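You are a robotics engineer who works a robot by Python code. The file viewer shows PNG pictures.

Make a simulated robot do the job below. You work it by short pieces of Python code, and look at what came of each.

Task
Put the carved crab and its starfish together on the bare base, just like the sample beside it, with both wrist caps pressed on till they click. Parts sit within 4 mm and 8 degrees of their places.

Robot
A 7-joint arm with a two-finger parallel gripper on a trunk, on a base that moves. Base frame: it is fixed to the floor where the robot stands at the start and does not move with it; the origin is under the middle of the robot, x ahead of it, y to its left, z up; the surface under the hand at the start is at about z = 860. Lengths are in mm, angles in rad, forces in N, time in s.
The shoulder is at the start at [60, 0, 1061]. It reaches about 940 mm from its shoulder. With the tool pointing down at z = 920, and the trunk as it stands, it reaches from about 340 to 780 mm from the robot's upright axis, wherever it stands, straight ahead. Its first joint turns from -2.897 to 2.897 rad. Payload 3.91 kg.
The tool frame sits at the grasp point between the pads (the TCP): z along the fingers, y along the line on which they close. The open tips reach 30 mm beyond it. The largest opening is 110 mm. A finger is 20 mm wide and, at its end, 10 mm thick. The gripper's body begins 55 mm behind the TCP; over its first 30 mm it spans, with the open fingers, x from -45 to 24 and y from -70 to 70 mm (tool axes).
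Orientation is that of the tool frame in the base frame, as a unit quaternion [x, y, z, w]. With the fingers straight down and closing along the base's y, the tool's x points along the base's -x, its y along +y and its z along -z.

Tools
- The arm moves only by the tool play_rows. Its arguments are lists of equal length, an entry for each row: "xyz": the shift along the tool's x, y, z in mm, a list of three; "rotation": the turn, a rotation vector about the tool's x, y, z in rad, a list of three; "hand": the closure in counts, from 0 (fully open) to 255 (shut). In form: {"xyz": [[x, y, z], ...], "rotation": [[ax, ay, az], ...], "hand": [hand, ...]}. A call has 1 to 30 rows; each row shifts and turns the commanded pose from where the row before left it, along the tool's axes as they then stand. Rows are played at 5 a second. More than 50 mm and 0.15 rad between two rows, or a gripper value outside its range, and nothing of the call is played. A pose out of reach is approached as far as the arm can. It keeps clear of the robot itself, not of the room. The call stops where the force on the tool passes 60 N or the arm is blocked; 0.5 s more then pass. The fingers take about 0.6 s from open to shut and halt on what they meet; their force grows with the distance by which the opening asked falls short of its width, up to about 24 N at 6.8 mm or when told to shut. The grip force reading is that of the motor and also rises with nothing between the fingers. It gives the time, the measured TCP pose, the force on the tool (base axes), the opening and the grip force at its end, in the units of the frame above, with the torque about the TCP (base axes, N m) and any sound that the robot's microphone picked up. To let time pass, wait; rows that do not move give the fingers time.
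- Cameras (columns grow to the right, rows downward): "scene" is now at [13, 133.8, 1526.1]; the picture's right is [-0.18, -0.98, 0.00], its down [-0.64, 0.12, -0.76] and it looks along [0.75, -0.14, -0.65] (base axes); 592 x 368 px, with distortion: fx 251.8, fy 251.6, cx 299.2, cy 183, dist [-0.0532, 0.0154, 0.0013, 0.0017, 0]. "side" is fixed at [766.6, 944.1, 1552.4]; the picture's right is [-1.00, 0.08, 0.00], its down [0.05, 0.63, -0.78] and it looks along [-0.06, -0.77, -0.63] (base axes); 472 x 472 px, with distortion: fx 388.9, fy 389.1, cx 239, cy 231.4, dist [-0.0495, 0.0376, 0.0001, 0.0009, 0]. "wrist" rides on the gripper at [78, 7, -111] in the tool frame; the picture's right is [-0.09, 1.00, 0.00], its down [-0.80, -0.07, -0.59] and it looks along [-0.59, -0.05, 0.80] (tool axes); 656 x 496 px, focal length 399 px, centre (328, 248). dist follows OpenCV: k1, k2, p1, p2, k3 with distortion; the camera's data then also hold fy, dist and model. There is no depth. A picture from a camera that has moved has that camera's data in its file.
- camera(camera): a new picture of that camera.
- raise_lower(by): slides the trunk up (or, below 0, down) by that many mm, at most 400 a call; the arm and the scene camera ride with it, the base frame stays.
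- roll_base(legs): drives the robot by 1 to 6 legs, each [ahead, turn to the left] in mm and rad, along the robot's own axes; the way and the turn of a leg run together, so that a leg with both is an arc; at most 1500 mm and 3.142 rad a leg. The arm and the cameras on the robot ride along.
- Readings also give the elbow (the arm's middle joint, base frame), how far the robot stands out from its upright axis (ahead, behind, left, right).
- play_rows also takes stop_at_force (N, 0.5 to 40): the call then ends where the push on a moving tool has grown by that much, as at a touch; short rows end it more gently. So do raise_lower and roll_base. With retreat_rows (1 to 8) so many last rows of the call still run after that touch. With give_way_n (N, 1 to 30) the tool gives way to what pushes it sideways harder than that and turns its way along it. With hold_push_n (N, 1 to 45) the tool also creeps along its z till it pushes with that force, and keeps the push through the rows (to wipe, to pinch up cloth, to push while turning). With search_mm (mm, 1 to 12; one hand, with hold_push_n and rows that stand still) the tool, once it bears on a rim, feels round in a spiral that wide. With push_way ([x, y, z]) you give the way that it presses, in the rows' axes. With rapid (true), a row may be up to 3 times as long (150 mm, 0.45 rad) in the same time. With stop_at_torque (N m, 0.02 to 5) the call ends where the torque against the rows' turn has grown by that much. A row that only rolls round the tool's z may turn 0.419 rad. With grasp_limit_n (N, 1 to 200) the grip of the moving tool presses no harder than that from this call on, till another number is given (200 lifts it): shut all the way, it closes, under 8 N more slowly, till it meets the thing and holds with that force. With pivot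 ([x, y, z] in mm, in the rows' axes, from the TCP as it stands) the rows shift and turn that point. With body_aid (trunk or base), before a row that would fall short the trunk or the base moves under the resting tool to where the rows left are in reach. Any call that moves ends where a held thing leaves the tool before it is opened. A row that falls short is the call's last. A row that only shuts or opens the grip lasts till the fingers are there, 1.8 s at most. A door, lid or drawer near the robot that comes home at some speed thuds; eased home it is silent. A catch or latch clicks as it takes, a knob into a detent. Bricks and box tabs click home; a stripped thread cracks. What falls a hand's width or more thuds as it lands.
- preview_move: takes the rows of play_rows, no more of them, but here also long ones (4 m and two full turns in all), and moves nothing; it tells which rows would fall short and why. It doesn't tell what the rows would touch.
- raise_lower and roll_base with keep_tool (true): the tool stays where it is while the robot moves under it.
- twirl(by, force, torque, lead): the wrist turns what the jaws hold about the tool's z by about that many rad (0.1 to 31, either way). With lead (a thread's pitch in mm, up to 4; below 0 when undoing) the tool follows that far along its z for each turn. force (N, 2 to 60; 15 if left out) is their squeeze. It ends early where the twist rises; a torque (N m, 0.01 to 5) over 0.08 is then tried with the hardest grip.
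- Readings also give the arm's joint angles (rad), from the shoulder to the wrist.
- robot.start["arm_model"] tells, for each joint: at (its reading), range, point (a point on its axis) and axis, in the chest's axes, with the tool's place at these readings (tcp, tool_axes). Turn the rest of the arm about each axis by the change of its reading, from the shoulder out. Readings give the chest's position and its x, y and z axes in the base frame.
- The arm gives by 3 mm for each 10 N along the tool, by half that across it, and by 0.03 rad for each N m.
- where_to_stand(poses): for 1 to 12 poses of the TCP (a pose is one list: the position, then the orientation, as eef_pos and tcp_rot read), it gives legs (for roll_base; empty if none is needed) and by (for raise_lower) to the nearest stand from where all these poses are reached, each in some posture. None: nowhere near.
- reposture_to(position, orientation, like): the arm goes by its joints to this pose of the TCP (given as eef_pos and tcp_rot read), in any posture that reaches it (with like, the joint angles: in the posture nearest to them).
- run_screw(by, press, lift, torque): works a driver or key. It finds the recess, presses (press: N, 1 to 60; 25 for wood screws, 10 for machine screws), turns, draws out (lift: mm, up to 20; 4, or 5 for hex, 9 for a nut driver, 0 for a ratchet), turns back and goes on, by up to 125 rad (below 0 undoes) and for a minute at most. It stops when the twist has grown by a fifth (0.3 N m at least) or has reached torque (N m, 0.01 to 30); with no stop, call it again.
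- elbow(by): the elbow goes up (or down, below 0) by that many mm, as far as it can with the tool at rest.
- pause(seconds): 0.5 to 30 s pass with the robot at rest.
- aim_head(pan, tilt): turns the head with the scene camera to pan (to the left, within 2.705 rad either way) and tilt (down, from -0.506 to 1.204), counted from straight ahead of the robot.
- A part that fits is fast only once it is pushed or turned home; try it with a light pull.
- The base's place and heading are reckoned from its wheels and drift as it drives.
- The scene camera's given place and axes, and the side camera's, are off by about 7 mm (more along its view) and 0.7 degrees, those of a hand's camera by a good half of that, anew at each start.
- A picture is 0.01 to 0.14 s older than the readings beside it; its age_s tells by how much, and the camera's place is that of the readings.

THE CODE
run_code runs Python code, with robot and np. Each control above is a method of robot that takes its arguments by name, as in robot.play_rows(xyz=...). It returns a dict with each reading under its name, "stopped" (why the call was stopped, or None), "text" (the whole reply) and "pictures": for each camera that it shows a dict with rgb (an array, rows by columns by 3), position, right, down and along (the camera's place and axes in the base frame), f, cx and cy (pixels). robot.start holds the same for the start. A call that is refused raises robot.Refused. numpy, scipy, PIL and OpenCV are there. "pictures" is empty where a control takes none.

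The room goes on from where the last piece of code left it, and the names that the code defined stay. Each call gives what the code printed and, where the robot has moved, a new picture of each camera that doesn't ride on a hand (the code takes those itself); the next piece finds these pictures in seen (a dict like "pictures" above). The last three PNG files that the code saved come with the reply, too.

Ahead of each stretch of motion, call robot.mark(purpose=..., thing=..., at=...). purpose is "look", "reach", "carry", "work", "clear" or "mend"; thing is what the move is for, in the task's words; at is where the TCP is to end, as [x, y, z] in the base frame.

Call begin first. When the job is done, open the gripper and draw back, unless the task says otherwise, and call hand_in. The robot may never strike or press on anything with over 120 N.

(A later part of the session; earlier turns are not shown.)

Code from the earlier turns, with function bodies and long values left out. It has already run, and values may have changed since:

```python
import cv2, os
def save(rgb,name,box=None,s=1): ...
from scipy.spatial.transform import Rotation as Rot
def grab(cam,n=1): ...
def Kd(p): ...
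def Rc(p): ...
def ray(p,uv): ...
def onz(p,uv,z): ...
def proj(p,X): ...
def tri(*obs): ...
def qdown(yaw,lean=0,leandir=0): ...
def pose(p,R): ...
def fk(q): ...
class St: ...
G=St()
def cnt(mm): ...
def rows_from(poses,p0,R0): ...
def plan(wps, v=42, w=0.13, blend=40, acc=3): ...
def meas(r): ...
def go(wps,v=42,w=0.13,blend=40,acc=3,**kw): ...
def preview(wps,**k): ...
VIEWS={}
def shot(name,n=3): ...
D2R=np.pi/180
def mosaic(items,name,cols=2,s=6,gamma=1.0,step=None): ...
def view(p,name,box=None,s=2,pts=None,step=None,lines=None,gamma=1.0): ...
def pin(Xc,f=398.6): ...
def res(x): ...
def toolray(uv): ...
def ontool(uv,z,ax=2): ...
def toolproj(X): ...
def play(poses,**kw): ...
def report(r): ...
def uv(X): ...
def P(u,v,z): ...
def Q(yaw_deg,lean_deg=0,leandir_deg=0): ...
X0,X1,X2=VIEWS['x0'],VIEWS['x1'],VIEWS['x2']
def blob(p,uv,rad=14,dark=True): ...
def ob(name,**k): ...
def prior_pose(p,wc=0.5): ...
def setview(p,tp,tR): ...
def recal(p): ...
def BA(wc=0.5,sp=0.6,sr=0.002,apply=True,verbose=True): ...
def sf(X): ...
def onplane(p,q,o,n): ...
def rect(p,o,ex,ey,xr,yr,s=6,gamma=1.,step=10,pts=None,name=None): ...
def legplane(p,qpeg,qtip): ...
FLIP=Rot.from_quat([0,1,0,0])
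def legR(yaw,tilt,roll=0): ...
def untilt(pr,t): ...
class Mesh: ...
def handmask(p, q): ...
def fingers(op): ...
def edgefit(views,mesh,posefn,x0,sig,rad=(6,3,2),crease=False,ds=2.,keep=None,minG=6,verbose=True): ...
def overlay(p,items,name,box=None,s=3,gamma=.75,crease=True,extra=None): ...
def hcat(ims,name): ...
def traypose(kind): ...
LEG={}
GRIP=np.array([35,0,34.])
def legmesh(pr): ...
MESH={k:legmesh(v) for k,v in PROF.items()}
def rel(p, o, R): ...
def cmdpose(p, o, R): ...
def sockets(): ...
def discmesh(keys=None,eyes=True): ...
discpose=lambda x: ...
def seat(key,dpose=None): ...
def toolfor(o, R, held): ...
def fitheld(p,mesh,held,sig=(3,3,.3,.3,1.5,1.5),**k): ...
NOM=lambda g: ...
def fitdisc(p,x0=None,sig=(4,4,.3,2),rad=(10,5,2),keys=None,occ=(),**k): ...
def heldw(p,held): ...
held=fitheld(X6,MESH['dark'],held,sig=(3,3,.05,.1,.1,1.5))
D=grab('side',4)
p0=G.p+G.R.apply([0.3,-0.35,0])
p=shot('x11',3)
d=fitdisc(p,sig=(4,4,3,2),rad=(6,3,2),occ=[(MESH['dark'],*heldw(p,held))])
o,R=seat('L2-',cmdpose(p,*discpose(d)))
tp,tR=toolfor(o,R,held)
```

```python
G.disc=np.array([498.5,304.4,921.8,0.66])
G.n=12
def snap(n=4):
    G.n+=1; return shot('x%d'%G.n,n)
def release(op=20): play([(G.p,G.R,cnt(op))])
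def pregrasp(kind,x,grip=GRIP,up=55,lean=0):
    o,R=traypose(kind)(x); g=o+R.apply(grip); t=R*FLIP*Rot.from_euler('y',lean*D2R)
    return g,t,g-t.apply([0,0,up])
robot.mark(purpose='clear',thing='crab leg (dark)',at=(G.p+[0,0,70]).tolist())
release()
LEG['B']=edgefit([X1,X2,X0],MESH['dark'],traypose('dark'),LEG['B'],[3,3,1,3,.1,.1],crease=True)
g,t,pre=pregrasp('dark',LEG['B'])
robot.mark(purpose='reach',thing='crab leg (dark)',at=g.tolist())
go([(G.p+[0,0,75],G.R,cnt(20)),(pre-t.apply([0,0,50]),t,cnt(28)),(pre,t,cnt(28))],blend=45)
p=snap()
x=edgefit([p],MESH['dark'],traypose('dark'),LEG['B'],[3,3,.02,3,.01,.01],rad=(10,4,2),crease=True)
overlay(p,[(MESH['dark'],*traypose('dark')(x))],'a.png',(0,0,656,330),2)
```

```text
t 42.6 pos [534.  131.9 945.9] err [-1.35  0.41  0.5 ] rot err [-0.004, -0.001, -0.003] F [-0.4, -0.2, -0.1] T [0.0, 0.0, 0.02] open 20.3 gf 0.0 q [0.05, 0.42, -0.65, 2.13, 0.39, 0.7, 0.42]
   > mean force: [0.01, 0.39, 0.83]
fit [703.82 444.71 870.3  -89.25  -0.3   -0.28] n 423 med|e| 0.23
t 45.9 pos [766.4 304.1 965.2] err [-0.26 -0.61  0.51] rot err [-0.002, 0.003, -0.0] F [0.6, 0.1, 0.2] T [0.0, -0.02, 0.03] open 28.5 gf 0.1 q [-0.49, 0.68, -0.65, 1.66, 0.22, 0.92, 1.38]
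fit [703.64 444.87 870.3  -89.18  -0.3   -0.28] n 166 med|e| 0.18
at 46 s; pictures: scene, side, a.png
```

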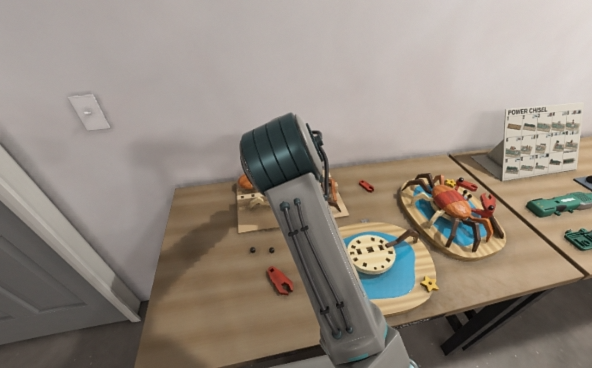

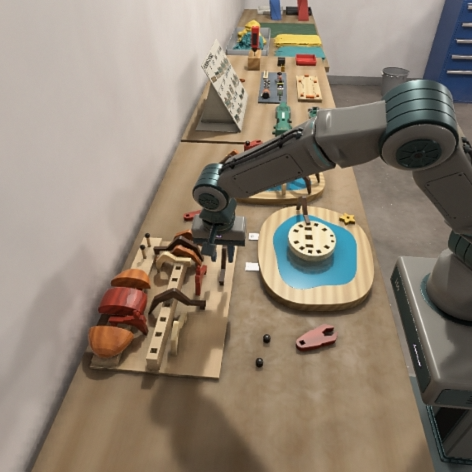

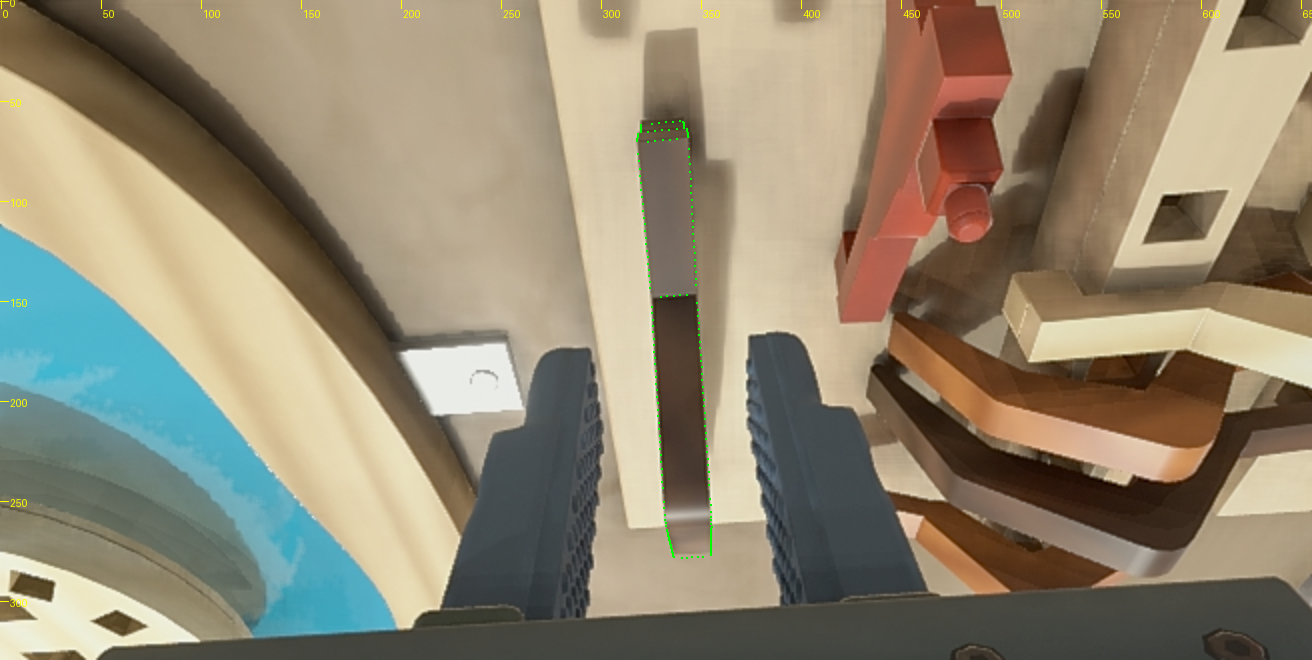

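```python
def grasp(p,o,R,grip=GRIP,op=22,lean=0):
    oc,Rc_=cmdpose(p,o,R); g=oc+Rc_.apply(grip); t=Rc_*FLIP*Rot.from_euler('y',lean*D2R)
    print('grasp step',G.R.inv().apply(g-G.p))
    go([(g,t,cnt(op))],v=22,acc=2)
    pa=snap(2); G.pa=pa
    play([(G.p,G.R,255)])
    return (t.inv().apply(oc-g),t.inv()*Rc_)
def carry(key,held,lift=100,hover=8,via=(),thing='crab leg',w=0.14):
    o,R=seat(key); tp,tR=toolfor(o+[0,0,9.55+hover],R,held)
    robot.mark(purpose='carry',thing=thing,at=toolfor(o,R,held)[0].tolist())
    wp=[(G.p+[0,0,lift],G.R,255)]+list(via)+[(tp+[0,0,65],tR,255),(tp,tR,255)]
    ps=plan(wp,blend=45,w=w)
    pr=preview(wp,blend=45,w=w)
    if 'every row is in reach' not in pr['text']: return None
    return play(ps)
PLACED=[]
def check(key,kind,held,name='a.png',rad=(8,4,2),box=(220,0,440,170),s=5):
    p=snap()
    held=fitheld(p,MESH[kind],held,sig=(3,3,.05,.1,.1,1.5))
    occ=[(MESH[kind],*heldw(p,held))]+[(MESH[k],*seat(s_)) for s_,k in PLACED]
    free=[k for k in sockets() if k not in [s_ for s_,_ in PLACED]]
    d=fitdisc(p,sig=(4,4,1,1),rad=rad,occ=occ,keys=free)
    o,R=seat(key,cmdpose(p,*discpose(d))); tp,tR=toolfor(o,R,held)
    print('held',held[0],'left to go',R.inv().apply(tp-G.p),(G.R.inv()*tR).as_rotvec()/D2R)
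    if name: overlay(p,[(discmesh(free),*discpose(d)),(MESH[kind],*heldw(p,held))],name,box,s)
    return held,tp,tR
PLACED.append(('L2-','dark'))
held=grasp(p,*traypose('dark')(x))
carry('L3-',held,thing='crab leg (dark)')
held,tp,tR=check('L3-','dark',held)
```

```text
grasp step [ 1.06  1.24 54.84]
t 47.2 pos [764.4 293.2 910.2] err [-1.59 -0.94 -0.66] rot err [0.003, 0.004, 0.001] F [-0.6, 0.6, -0.5] T [-0.01, -0.02, 0.01] open 22.9 gf 0.0 q [-0.43, 0.76, -0.6, 1.69, 0.27, 0.8, 1.34]
t 47.8 pos [764.6 293.6 910.1] err [-1.39 -0.54 -0.76] rot err [0.003, 0.004, 0.001] F [0.1, 0.4, 0.2] T [0.02, 0.0, 0.02] open 10.3 gf 24.1 q [-0.43, 0.76, -0.6, 1.69, 0.27, 0.8, 1.34]
   > mean force: [-0.13, -0.26, -0.07]
12 every row is in reach
t 50.7 pos [569.2 145.4 964.1] err [0.41 1.76 0.3 ] rot err [-0.001, 0.003, -0.002] F [0.3, -0.3, -0.4] T [-0.03, 0.0, -0.01] open 10.3 gf 23.8 q [0.07, 0.4, -0.53, 2.06, 0.29, 0.76, 0.11]
fit [-0.65  0.18 -0.    0.01 -0.01  0.31] n 84 med|e| 0.31
fit [497.96 304.31 922.06   0.88] n 103 med|e| 0.57
held [34.35  0.18 34.  ] left to go [ -0.27   0.04 -17.58] [-0.23 -0.01 -0.69]
at 51 s; pictures: scene, side, a.png
```

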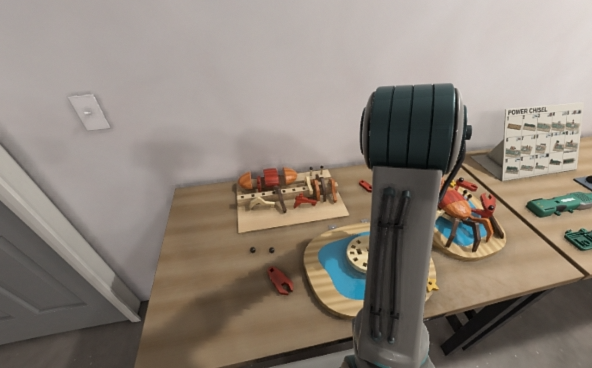

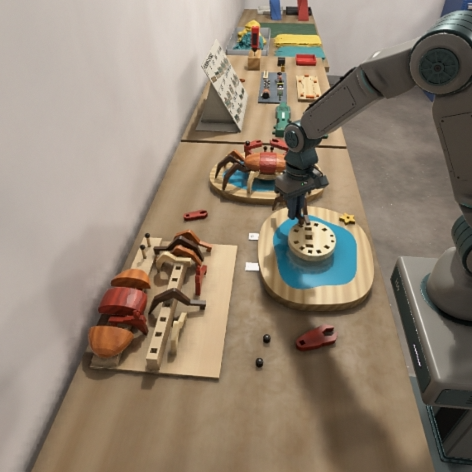

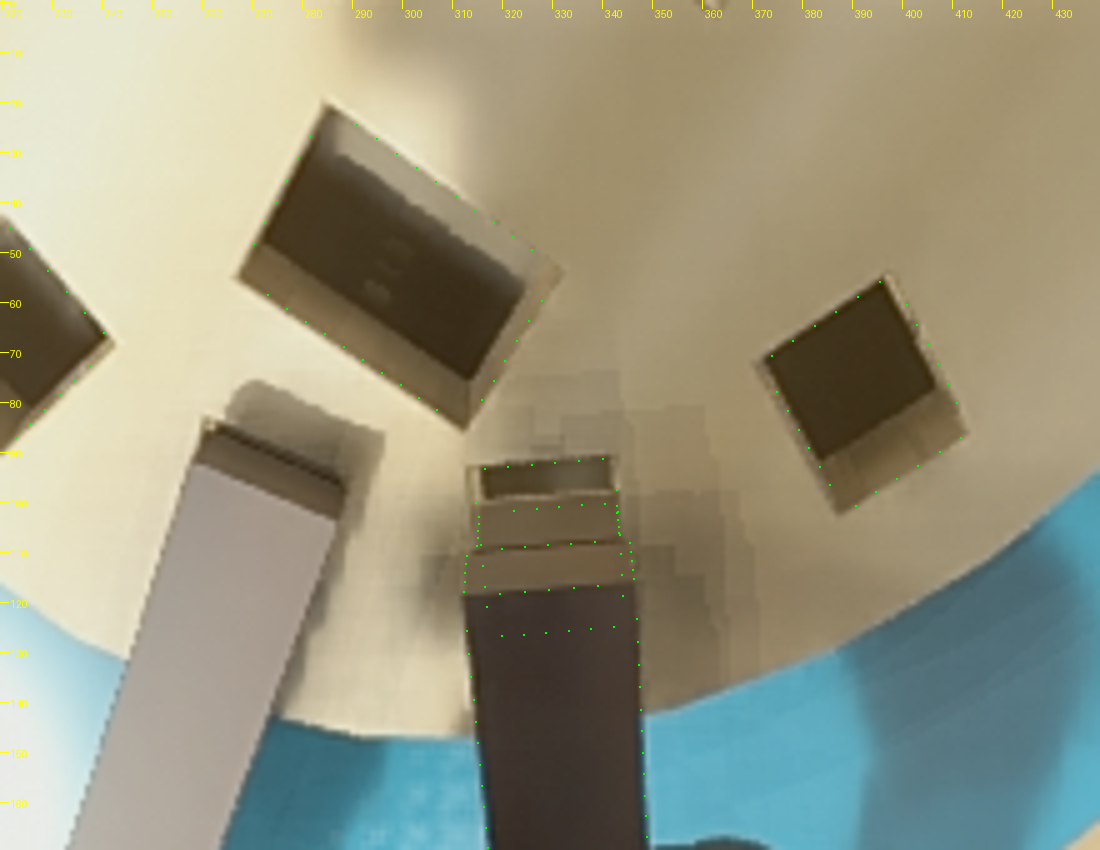

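```python
def insert(tp,tR,R,bias=(-0.2,-0.2),extra=0.3,force=5,step=3.):
    # R: the seat's axes (z up); bias in those axes
    up=R.apply([0,0,1]); h=(G.p-tp)@up; tp=tp+R.apply([bias[0],bias[1],0])
    n=int(np.ceil((h-1.5+extra)/step)); hs=np.linspace(h-1.5,-extra,n+1)
    r=play([(tp+up*k,tR,G.h) for k in hs],stop_at_force=force)
    print('height left',((G.p-tp)@up).round(2))
    return r
r=insert(tp,tR,seat('L3-')[1])
held,tp,tR=check('L3-','dark',held,rad=(6,3,2),box=(250,50,410,170),s=5)
```

```text
t 52.5 pos [568.7 145.3 946.8] err [0.22 1.3  0.88] rot err [-0.003, 0.002, -0.005] F [3.2, -1.6, 1.5] T [0.0, -0.07, -0.04] open 10.3 gf 24.0 q [0.1, 0.43, -0.51, 2.08, 0.32, 0.71, 0.07]
height left -0.3
fit [ 0.12 -0.02 -0.    0.03  0.   -0.04] n 80 med|e| 0.29
fit [498.57 304.67 922.52   0.94] n 93 med|e| 0.47
held [34.47  0.16 33.99] left to go [-0.12  0.7  -0.29] [ 0.05  0.16 -0.17]
at 53 s; pictures: scene, side, a.png
```

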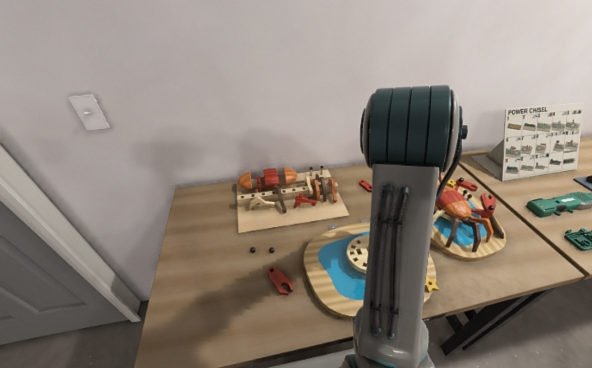

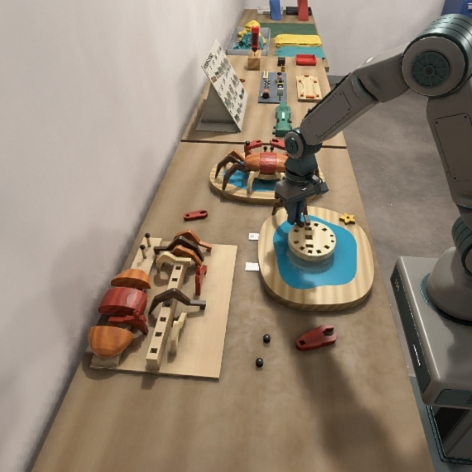

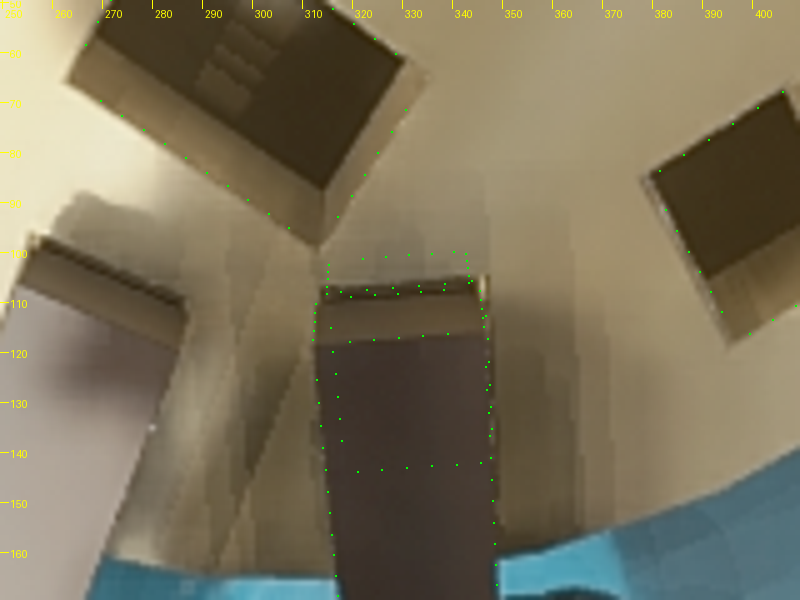

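```python
PLACED.append(('L3-','dark'))
X13=VIEWS['x13']
print('finger',[ontool(q,10,0) for q in [(319,172),(299,172.5),(289.5,190),(288.5,211),(274,214.5),(272,240),(258,300),(350.5,169),(368,167),(380,180),(384,205),(397.5,206),(404,240),(423,297)]])
print(uv(onz(X1,(417,250),908)),uv(onz(X2,(258,284),933)))
LEG['C']=edgefit([X1,X2],MESH['dark'],traypose('dark'),[732,515.5,870,7,0,0],[3,3,.3,3,.05,.05],rad=(8,4,2),crease=True)
view(X13,'a.png',(400,0,656,310),4,gamma=0.8)
view(X1,'b.png',(150,135,370,320),5.5,gamma=0.8)
```

```text
finger [array([10.  , -5.56, 28.63]), array([ 10.  , -13.19,  29.49]), array([ 10.  , -15.81,  16.07]), array([ 10.  , -15.06,   1.8 ]), array([ 10.  , -19.64,   0.27]), array([ 10.  , -18.71, -13.93]), array([ 10.  , -19.36, -38.88]), array([10.  ,  6.33, 29.17]), array([10.  , 12.96, 29.75]), array([10.  , 16.27, 18.58]), array([10.  , 15.69,  1.33]), array([10.  , 19.81,  0.14]), array([ 10.  ,  19.01, -18.28]), array([ 10.  ,  19.86, -41.24])]
[838.25 534.97 908.  ] [792.71 526.02 933.  ]
fit [731.34 517.35 871.42  11.58  -1.15   2.47] n 482 med|e| 0.24
at 53 s; pictures: a.png, b.png
```

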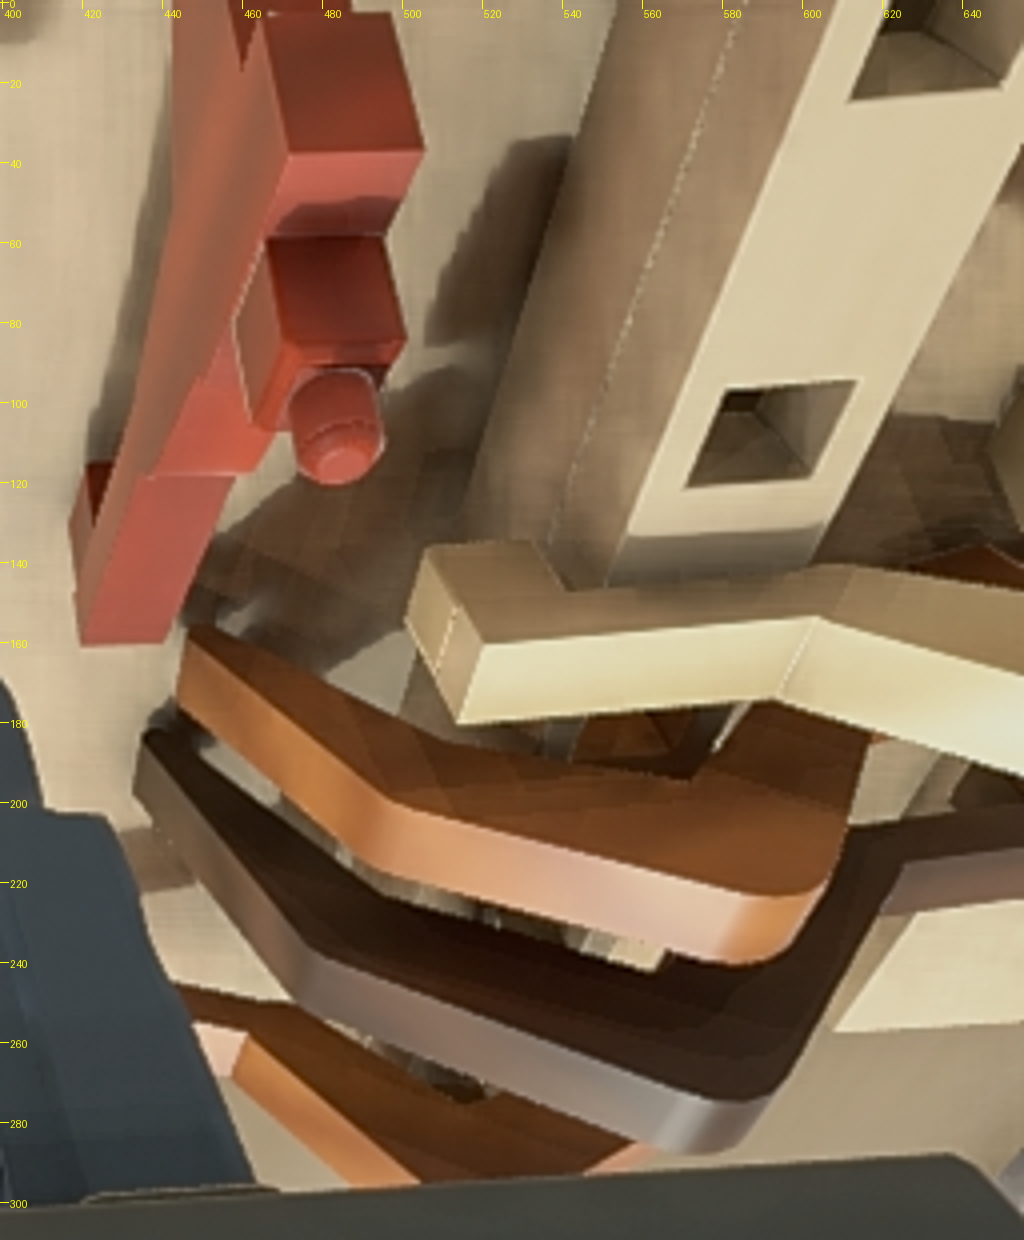

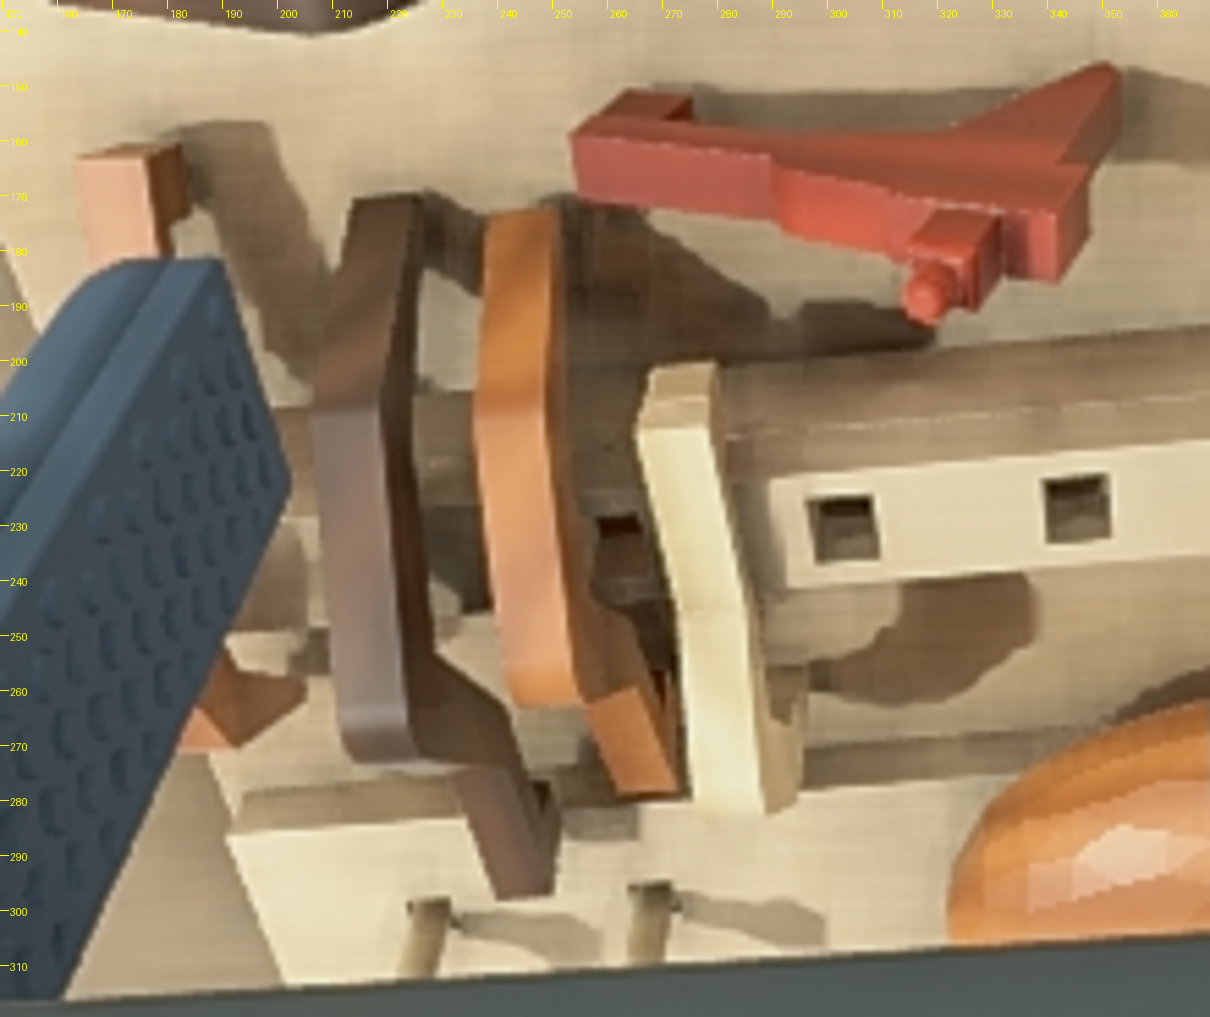

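```python
robot.mark(purpose='clear',thing='crab leg (dark)',at=(G.p+[0,0,70]).tolist())
release(19)
GR=np.array([33,0,34.])
g,t,pre=pregrasp('dark',LEG['C'],GR)
robot.mark(purpose='reach',thing='crab leg (dark)',at=g.tolist())
go([(G.p+[0,0,75],G.R,cnt(19)),(pre-t.apply([0,0,50]),t,cnt(24)),(pre,t,cnt(24))],blend=45)
p=snap()
LEG['C']=edgefit([X1,X2,p],MESH['dark'],traypose('dark'),LEG['C'],[3,3,1,3,1,1],rad=(8,4,2),crease=True)
x=edgefit([p],MESH['dark'],traypose('dark'),LEG['C'],[3,3,.02,3,.01,.01],rad=(6,4,2),crease=True)
overlay(p,[(MESH['dark'],*traypose('dark')(x))],'a.png',(0,0,656,330),2)
```

```text
t 53.2 pos [567.9 144.4 945.7] err [-0.58  0.4  -0.22] rot err [-0.003, 0.002, -0.005] F [-0.7, -0.5, 0.0] T [0.01, -0.01, 0.04] open 19.1 gf 0.0 q [0.1, 0.43, -0.51, 2.08, 0.32, 0.71, 0.07]
   > mean force: [0.81, -0.21, 0.55]
t 56.5 pos [821.6 385.  966.3] err [-1.29  1.57  1.21] rot err [-0.004, -0.001, -0.003] F [0.2, 0.0, 0.1] T [0.03, 0.02, -0.03] open 24.3 gf 0.0 q [-0.21, 0.61, -0.17, 1.64, 0.24, 0.73, -0.28]
fit [731.24 517.39 871.87  11.46  -1.42   2.22] n 644 med|e| 0.28
fit [731.42 517.49 871.87  11.52  -1.42   2.22] n 156 med|e| 0.3
at 57 s; pictures: scene, side, a.png
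```

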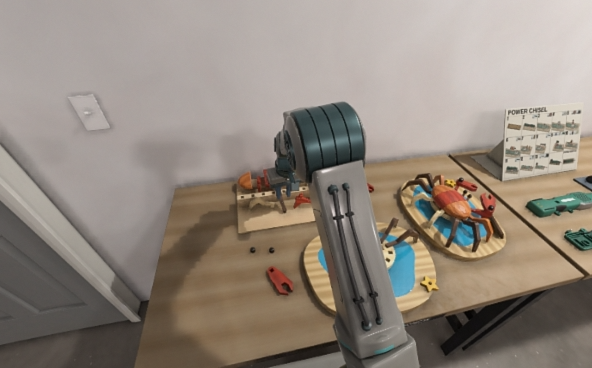

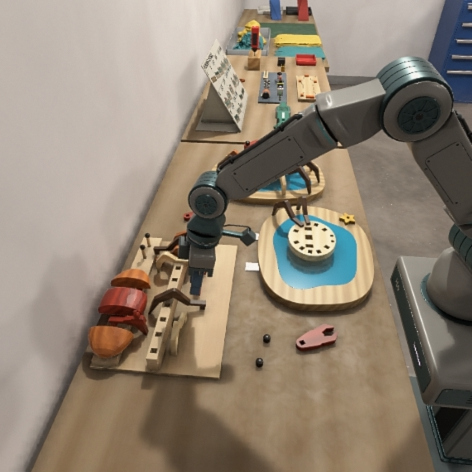

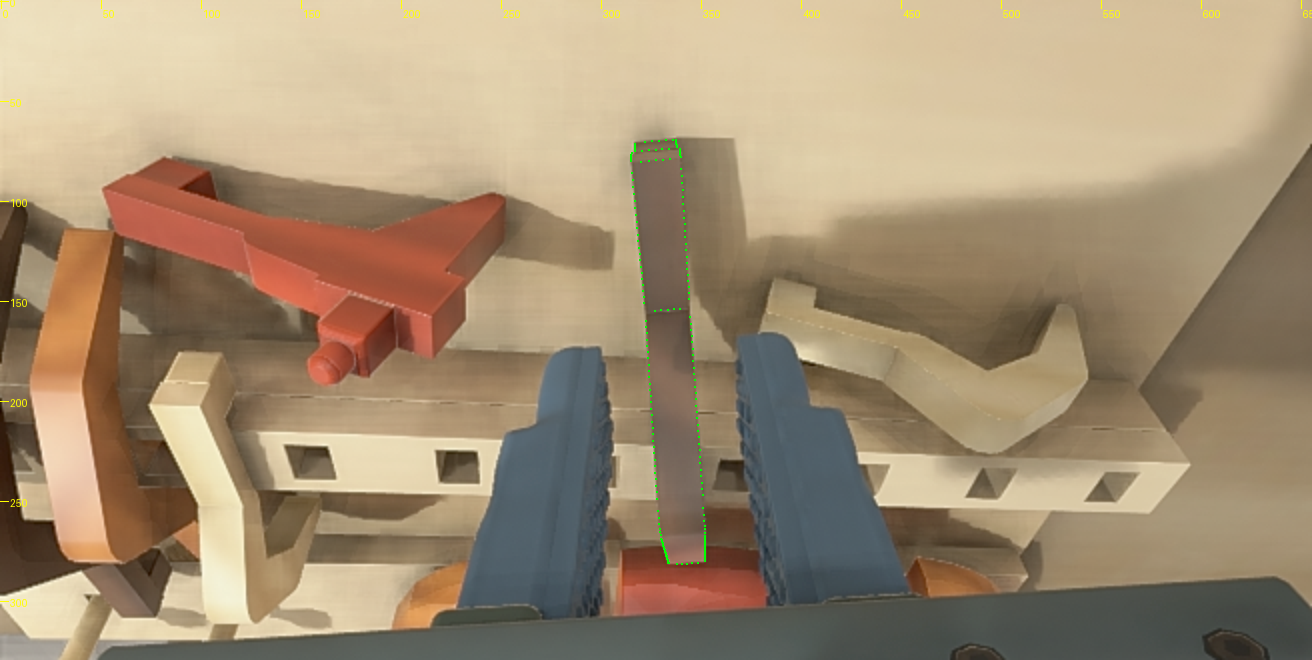

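```python
X18=p; print(G.n)
held=grasp(p,*traypose('dark')(x),grip=GR,op=20)
def carry(key,held,lift=(0,0,100),hover=8,via=(),thing='crab leg',w=0.14,v=42):
    o,R=seat(key); tp,tR=toolfor(o+[0,0,9.55+hover],R,held)
    robot.mark(purpose='carry',thing=thing,at=toolfor(o,R,held)[0].tolist())
    wp=[(G.p+P(*lift),G.R,255)]+list(via)+[(tp+[0,0,65],tR,255),(tp,tR,255)]
    ps=plan(wp,blend=45,w=w,v=v)
    pr=preview(wp,blend=45,w=w,v=v)
    if 'every row is in reach' not in pr['text']: raise Exception('reach')
    return play(ps)
carry('L3+',held,lift=(-32,-6,115),thing='crab leg (dark)')
held,tp,tR=check('L3+','dark',held)
```

```text
17
grasp step [-1.31 -0.52 56.88]
t 57.8 pos [833.7 386.3 910.3] err [-1.61  0.59  0.69] rot err [-0.002, -0.001, -0.002] F [0.4, -0.4, 0.4] T [0.02, 0.03, 0.03] open 20.5 gf 0.0 q [-0.19, 0.72, -0.14, 1.62, 0.26, 0.64, -0.3]
t 58.4 pos [833.9 386.4 909.9] err [-1.41  0.69  0.29] rot err [-0.002, -0.001, -0.002] F [-0.2, -0.1, 0.9] T [0.0, 0.01, 0.0] open 10.0 gf 23.5 q [-0.19, 0.72, -0.14, 1.62, 0.26, 0.64, -0.3]
   > mean force: [-0.14, 0.24, 0.14]
13 every row is in reach
t 61.4 pos [587.6 276.8 963. ] err [-0.91  1.05 -0.8 ] rot err [0.004, 0.001, -0.001] F [-0.7, -0.4, -0.3] T [-0.03, 0.02, 0.0] open 10.0 gf 24.1 q [0.1, 0.25, -0.13, 2.23, 0.06, 0.67, -1.19]
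fit [ 0.99 -0.03 -0.    0.01  0.01 -0.2 ] n 53 med|e| 0.39
fit [498.41 304.22 921.93   1.3 ] n 137 med|e| 0.48
held [33.99 -0.03 34.  ] left to go [  0.5   -0.83 -16.35] [ 0.19  0.13 -0.53]
at 61 s; pictures: scene, side, a.png
```

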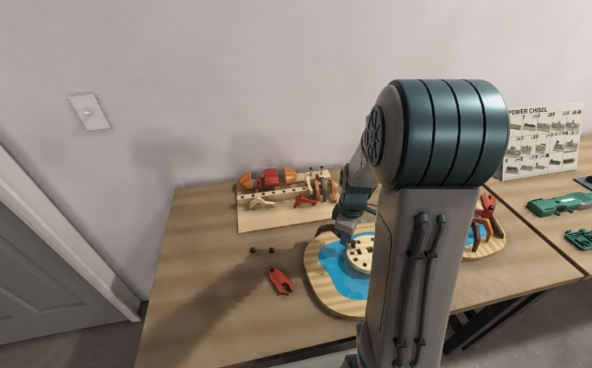

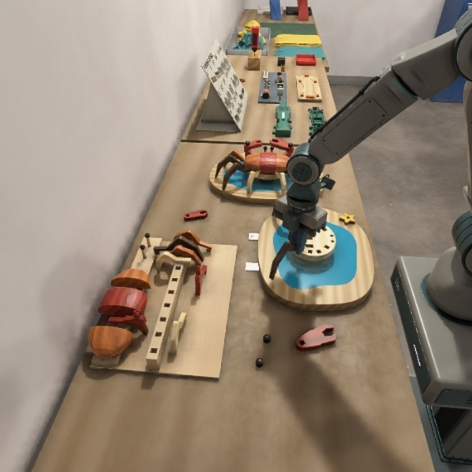

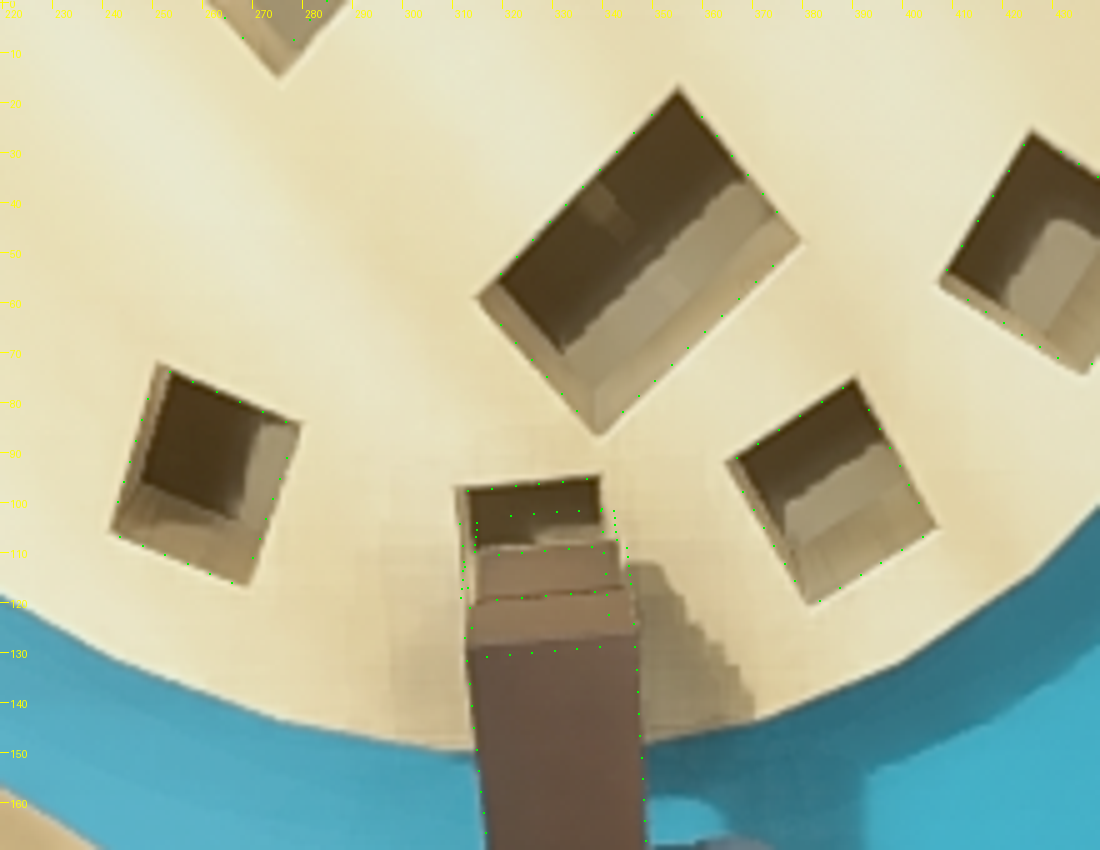

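```python
def edgescore(p,mesh,o,R,cross=True):
    Xs,Ds=mesh.samples(R.inv().apply(p['position']-o),1.0,True)
    k=np.abs(Ds[:,1])>0.9 if cross else np.ones(len(Xs),bool)
    Wd=R.apply(Xs[k])+o; q=proj(p,Wd); kk=~handmask(p,q); q=q[kk].astype(np.float32)
    if 'gm' not in p:
        im=cv2.GaussianBlur(p['rgb'].astype(np.float32),(0,0),0.7); p['gm']=np.sqrt((cv2.Sobel(im,cv2.CV_32F,1,0)**2+cv2.Sobel(im,cv2.CV_32F,0,1)**2).sum(2))/8
    return np.log1p(cv2.remap(p['gm'],q[:,None,0],q[:,None,1],cv2.INTER_LINEAR)).mean()
def slide(p,mesh,held,rng=5):
    xs=np.arange(-rng,rng+.01,0.2); ex=held[1].apply([1,0,0])
    sc=[edgescore(p,mesh,*heldw(p,(held[0]+ex*k,held[1]))) for k in xs]; i=int(np.argmax(sc))
    print('slide',xs[i].round(1),np.round(max(sc),2),np.round(np.sort([s_ for s_,k in zip(sc,xs) if abs(k-xs[i])>1.2])[-1],2))
    return held[0]+ex*xs[i],held[1]
def check(key,kind,held,name='a.png',rad=(8,4,2),box=(230,20,430,230),s=4.5,p=None,sl=True):
    p=p or snap()
    if sl: held=slide(p,MESH[kind],held)
    held=fitheld(p,MESH[kind],held,sig=(3,3,.05,.1,.1,1.5),rad=(3,2,2))
    occ=[(MESH[kind],*heldw(p,held))]+[(MESH[k],*seat(s_)) for s_,k in PLACED]
    free=[k for k in sockets() if k not in [s_ for s_,_ in PLACED]]
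    d=fitdisc(p,sig=(4,4,1,1),rad=rad,occ=occ,keys=free)
    o,R=seat(key,cmdpose(p,*discpose(d))); tp,tR=toolfor(o,R,held)
    print('held',held[0],'left to go',R.inv().apply(tp-G.p),(G.R.inv()*tR).as_rotvec()/D2R)
    if name: overlay(p,[(discmesh(free),*discpose(d)),(MESH[kind],*heldw(p,held))],name,box,s)
    return held,tp,tR
held,tp,tR=check('L3+','dark',held,p=VIEWS['x%d'%G.n])
```

```text
slide -4.4 2.4 2.3
fit [ 0.19  0.08 -0.    0.01  0.   -0.08] n 60 med|e| 0.33
fit [498.44 304.23 922.     1.34] n 129 med|e| 0.42
held [38.58  0.03 33.99] left to go [  5.11  -0.93 -16.29] [ 0.17  0.13 -0.5 ]
at 61 s; pictures: a.png
```

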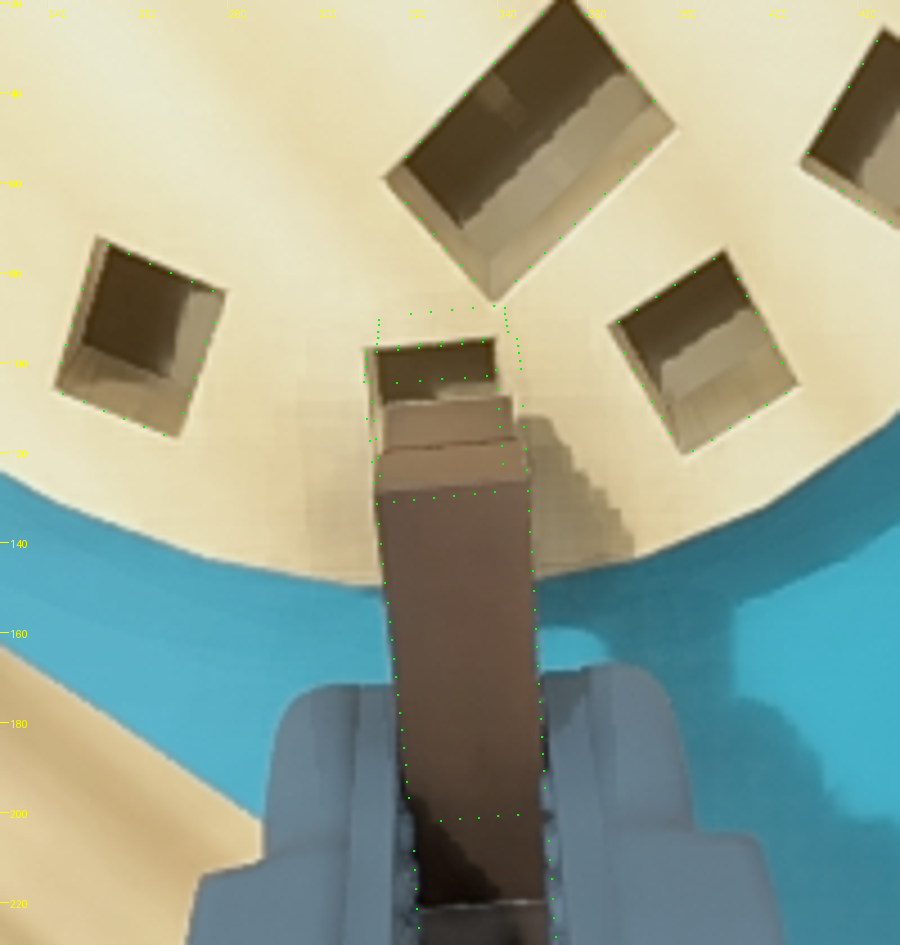

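```python
held=(np.array([31.2,0.1,34.]),held[1])
held,tp,tR=check('L3+','dark',held,p=VIEWS['x%d'%G.n],sl=False)
```

```text
fit [-0.08 -0.16 -0.01  0.01 -0.02  0.13] n 64 med|e| 0.38
fit [498.4  304.21 921.96   1.29] n 141 med|e| 0.49
held [31.12 -0.06 33.99] left to go [ -2.37  -0.78 -16.34] [ 0.17  0.15 -0.58]
at 61 s; pictures: a.png
```

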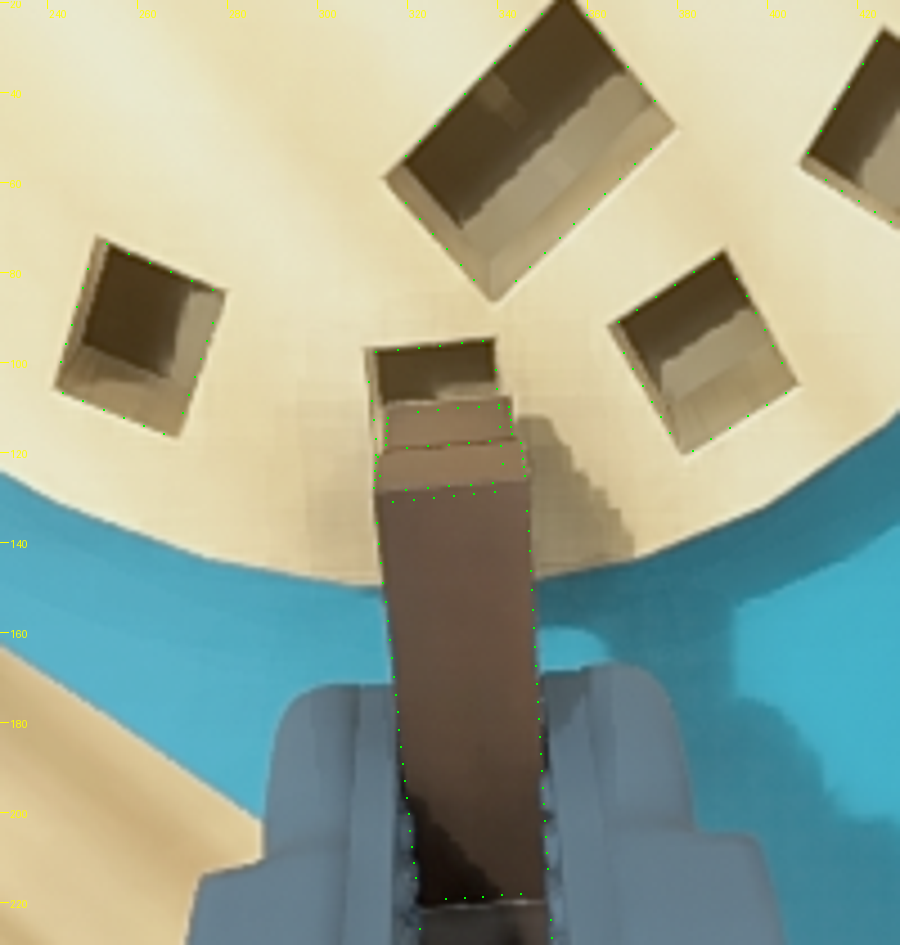

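```python
def insert(tp,tR,R,bias=(-0.2,0),extra=0.3,force=5,step=3.,first=1.0):
    up=R.apply([0,0,1]); h=(G.p-tp)@up; tp=tp+R.apply([bias[0],bias[1],0])
    n=int(np.ceil((h-first+extra)/step)); hs=np.linspace(h-first,-extra,n+1)
    r=play([(tp+up*k,tR,G.h) for k in hs],stop_at_force=force)
    G.left=(G.p-tp)@up; print('height left',G.left.round(2))
    return r
r=insert(tp,tR,seat('L3+')[1])
held,tp,tR=check('L3+','dark',held,rad=(6,3,2),box=(250,50,410,170),s=5,sl=False)
```

```text
t 63.1 pos [587.6 273.  957.1] err [ 0.41 -0.35  0.  ] rot err [-0.002, 0.004, -0.005] F [0.6, 1.5, 0.5] T [-0.01, 0.04, 0.0] open 10.0 gf 23.8 q [0.1, 0.27, -0.14, 2.23, 0.05, 0.64, -1.19]
   > stopped in row 6: the force on the tool changed by as much as was asked; the commanded pose now lies on the row's line, as far along as the tool got
height left 9.63
fit [-0.21  0.14 -0.01  0.01 -0.05  0.22] n 63 med|e| 0.46
fit [499.05 304.   922.4    1.3 ] n 141 med|e| 0.46
held [30.91  0.09 33.98] left to go [-0.16  0.6  -9.66] [-0.12 -0.26 -0.4 ]
at 63 s; pictures: scene, side, a.png
```

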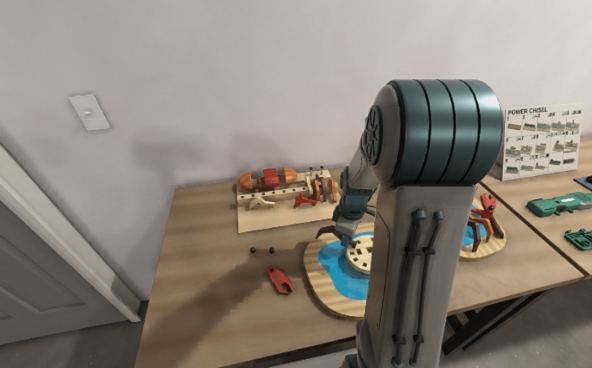

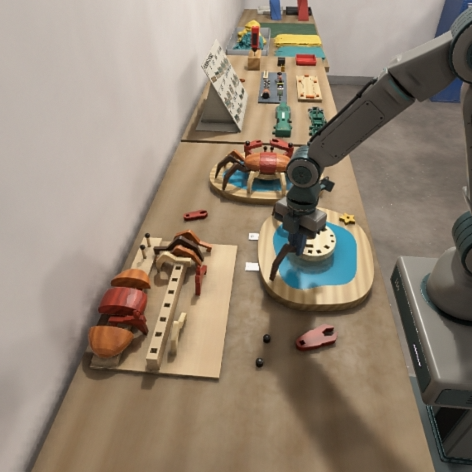

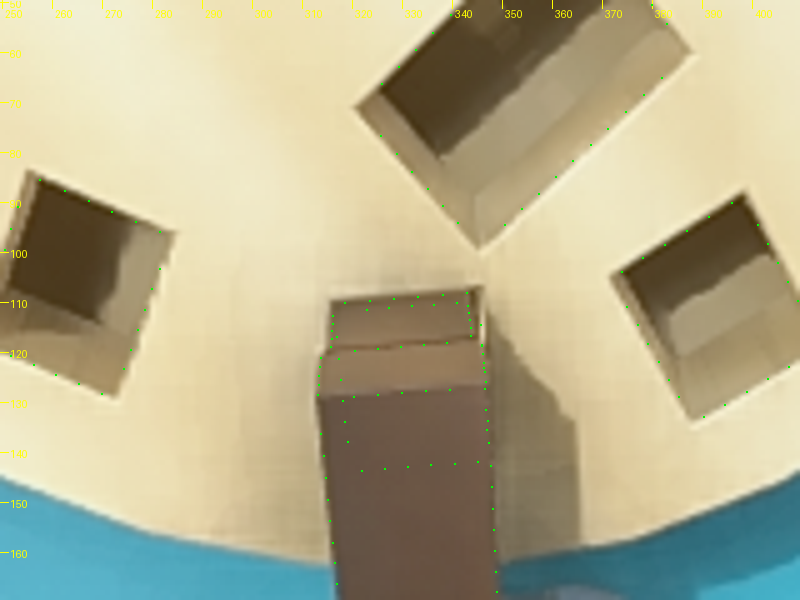

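```python
r=insert(tp,tR,seat('L3+')[1],bias=(0.4,0),first=-0.3,step=2.5)
held,tp,tR=check('L3+','dark',held,rad=(6,3,2),box=(250,50,410,170),s=5,sl=False)
```

```text
t 64.7 pos [588.2 274.8 945.3] err [ 1.21  0.85 -1.84] rot err [0.002, 0.001, -0.003] F [1.0, 1.1, -0.8] T [0.07, -0.06, -0.02] open 10.0 gf 23.9 q [0.12, 0.29, -0.13, 2.24, 0.07, 0.61, -1.22]
height left -0.3
fit [ 0.06  0.05 -0.01 -0.   -0.05  0.07] n 62 med|e| 0.56
fit [499.39 304.18 921.82   1.28] n 139 med|e| 0.47
held [30.97  0.14 33.96] left to go [-0.41  0.05  0.74] [0.01 0.31 0.11]
at 65 s; pictures: scene, side, a.png
```

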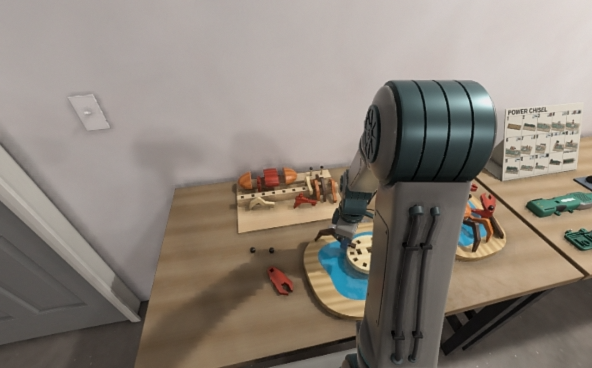

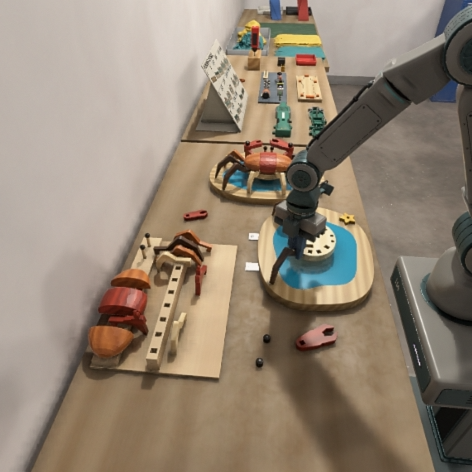

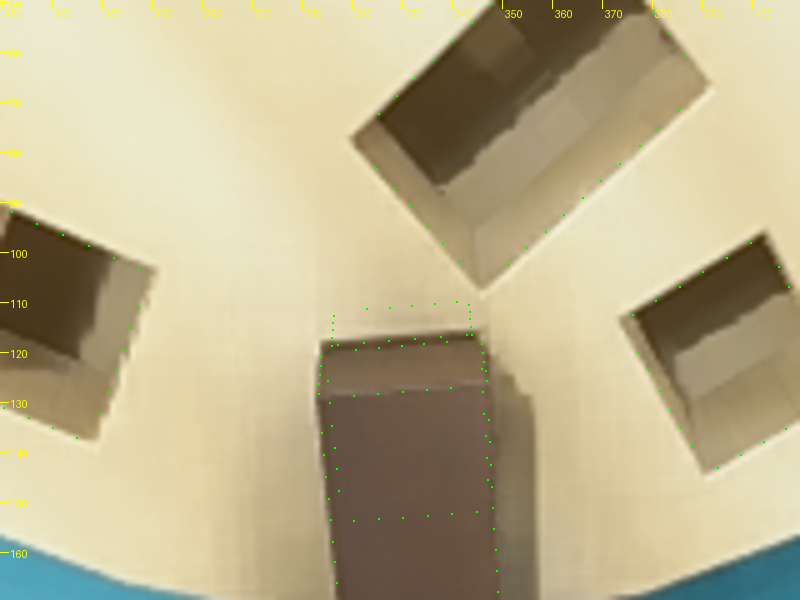

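```python
PLACED.append(('L3+','dark'))
X17=VIEWS['x17']
print('rack near',uv(onz(X17,[(140,216),(290,219),(590,231)],908.5)),'far',uv(onz(X17,[(140,243.5),(290,248),(573,256)],908.5)))
print('rack x13',uv(onz(X13,[(556,133),(606,3),(605,130),(654,38)],908.5)))
print('rack x1',uv(onz(X1,[(300,220.3),(460,207),(300,240.5),(460,228)],908.5)))
view(X17,'a.png',(0,60,270,330),4.5,gamma=0.75)
view(X2,'b.png',(0,180,160,330),6,gamma=0.75)
```

```text
rack near [[796.79 429.14 908.5 ]
 [793.92 503.5  908.5 ]
 [792.07 673.24 908.5 ]] far [[817.22 424.78 908.5 ]
 [816.2  504.63 908.5 ]
 [813.55 676.09 908.5 ]]
rack x13 [[797.4  424.7  908.5 ]
 [795.83 474.08 908.5 ]
 [817.63 424.68 908.5 ]
 [817.91 461.55 908.5 ]]
rack x1 [[797.15 432.2  908.5 ]
 [795.05 568.87 908.5 ]
 [818.48 429.54 908.5 ]
 [816.65 571.3  908.5 ]]
at 65 s; pictures: a.png, b.png
```

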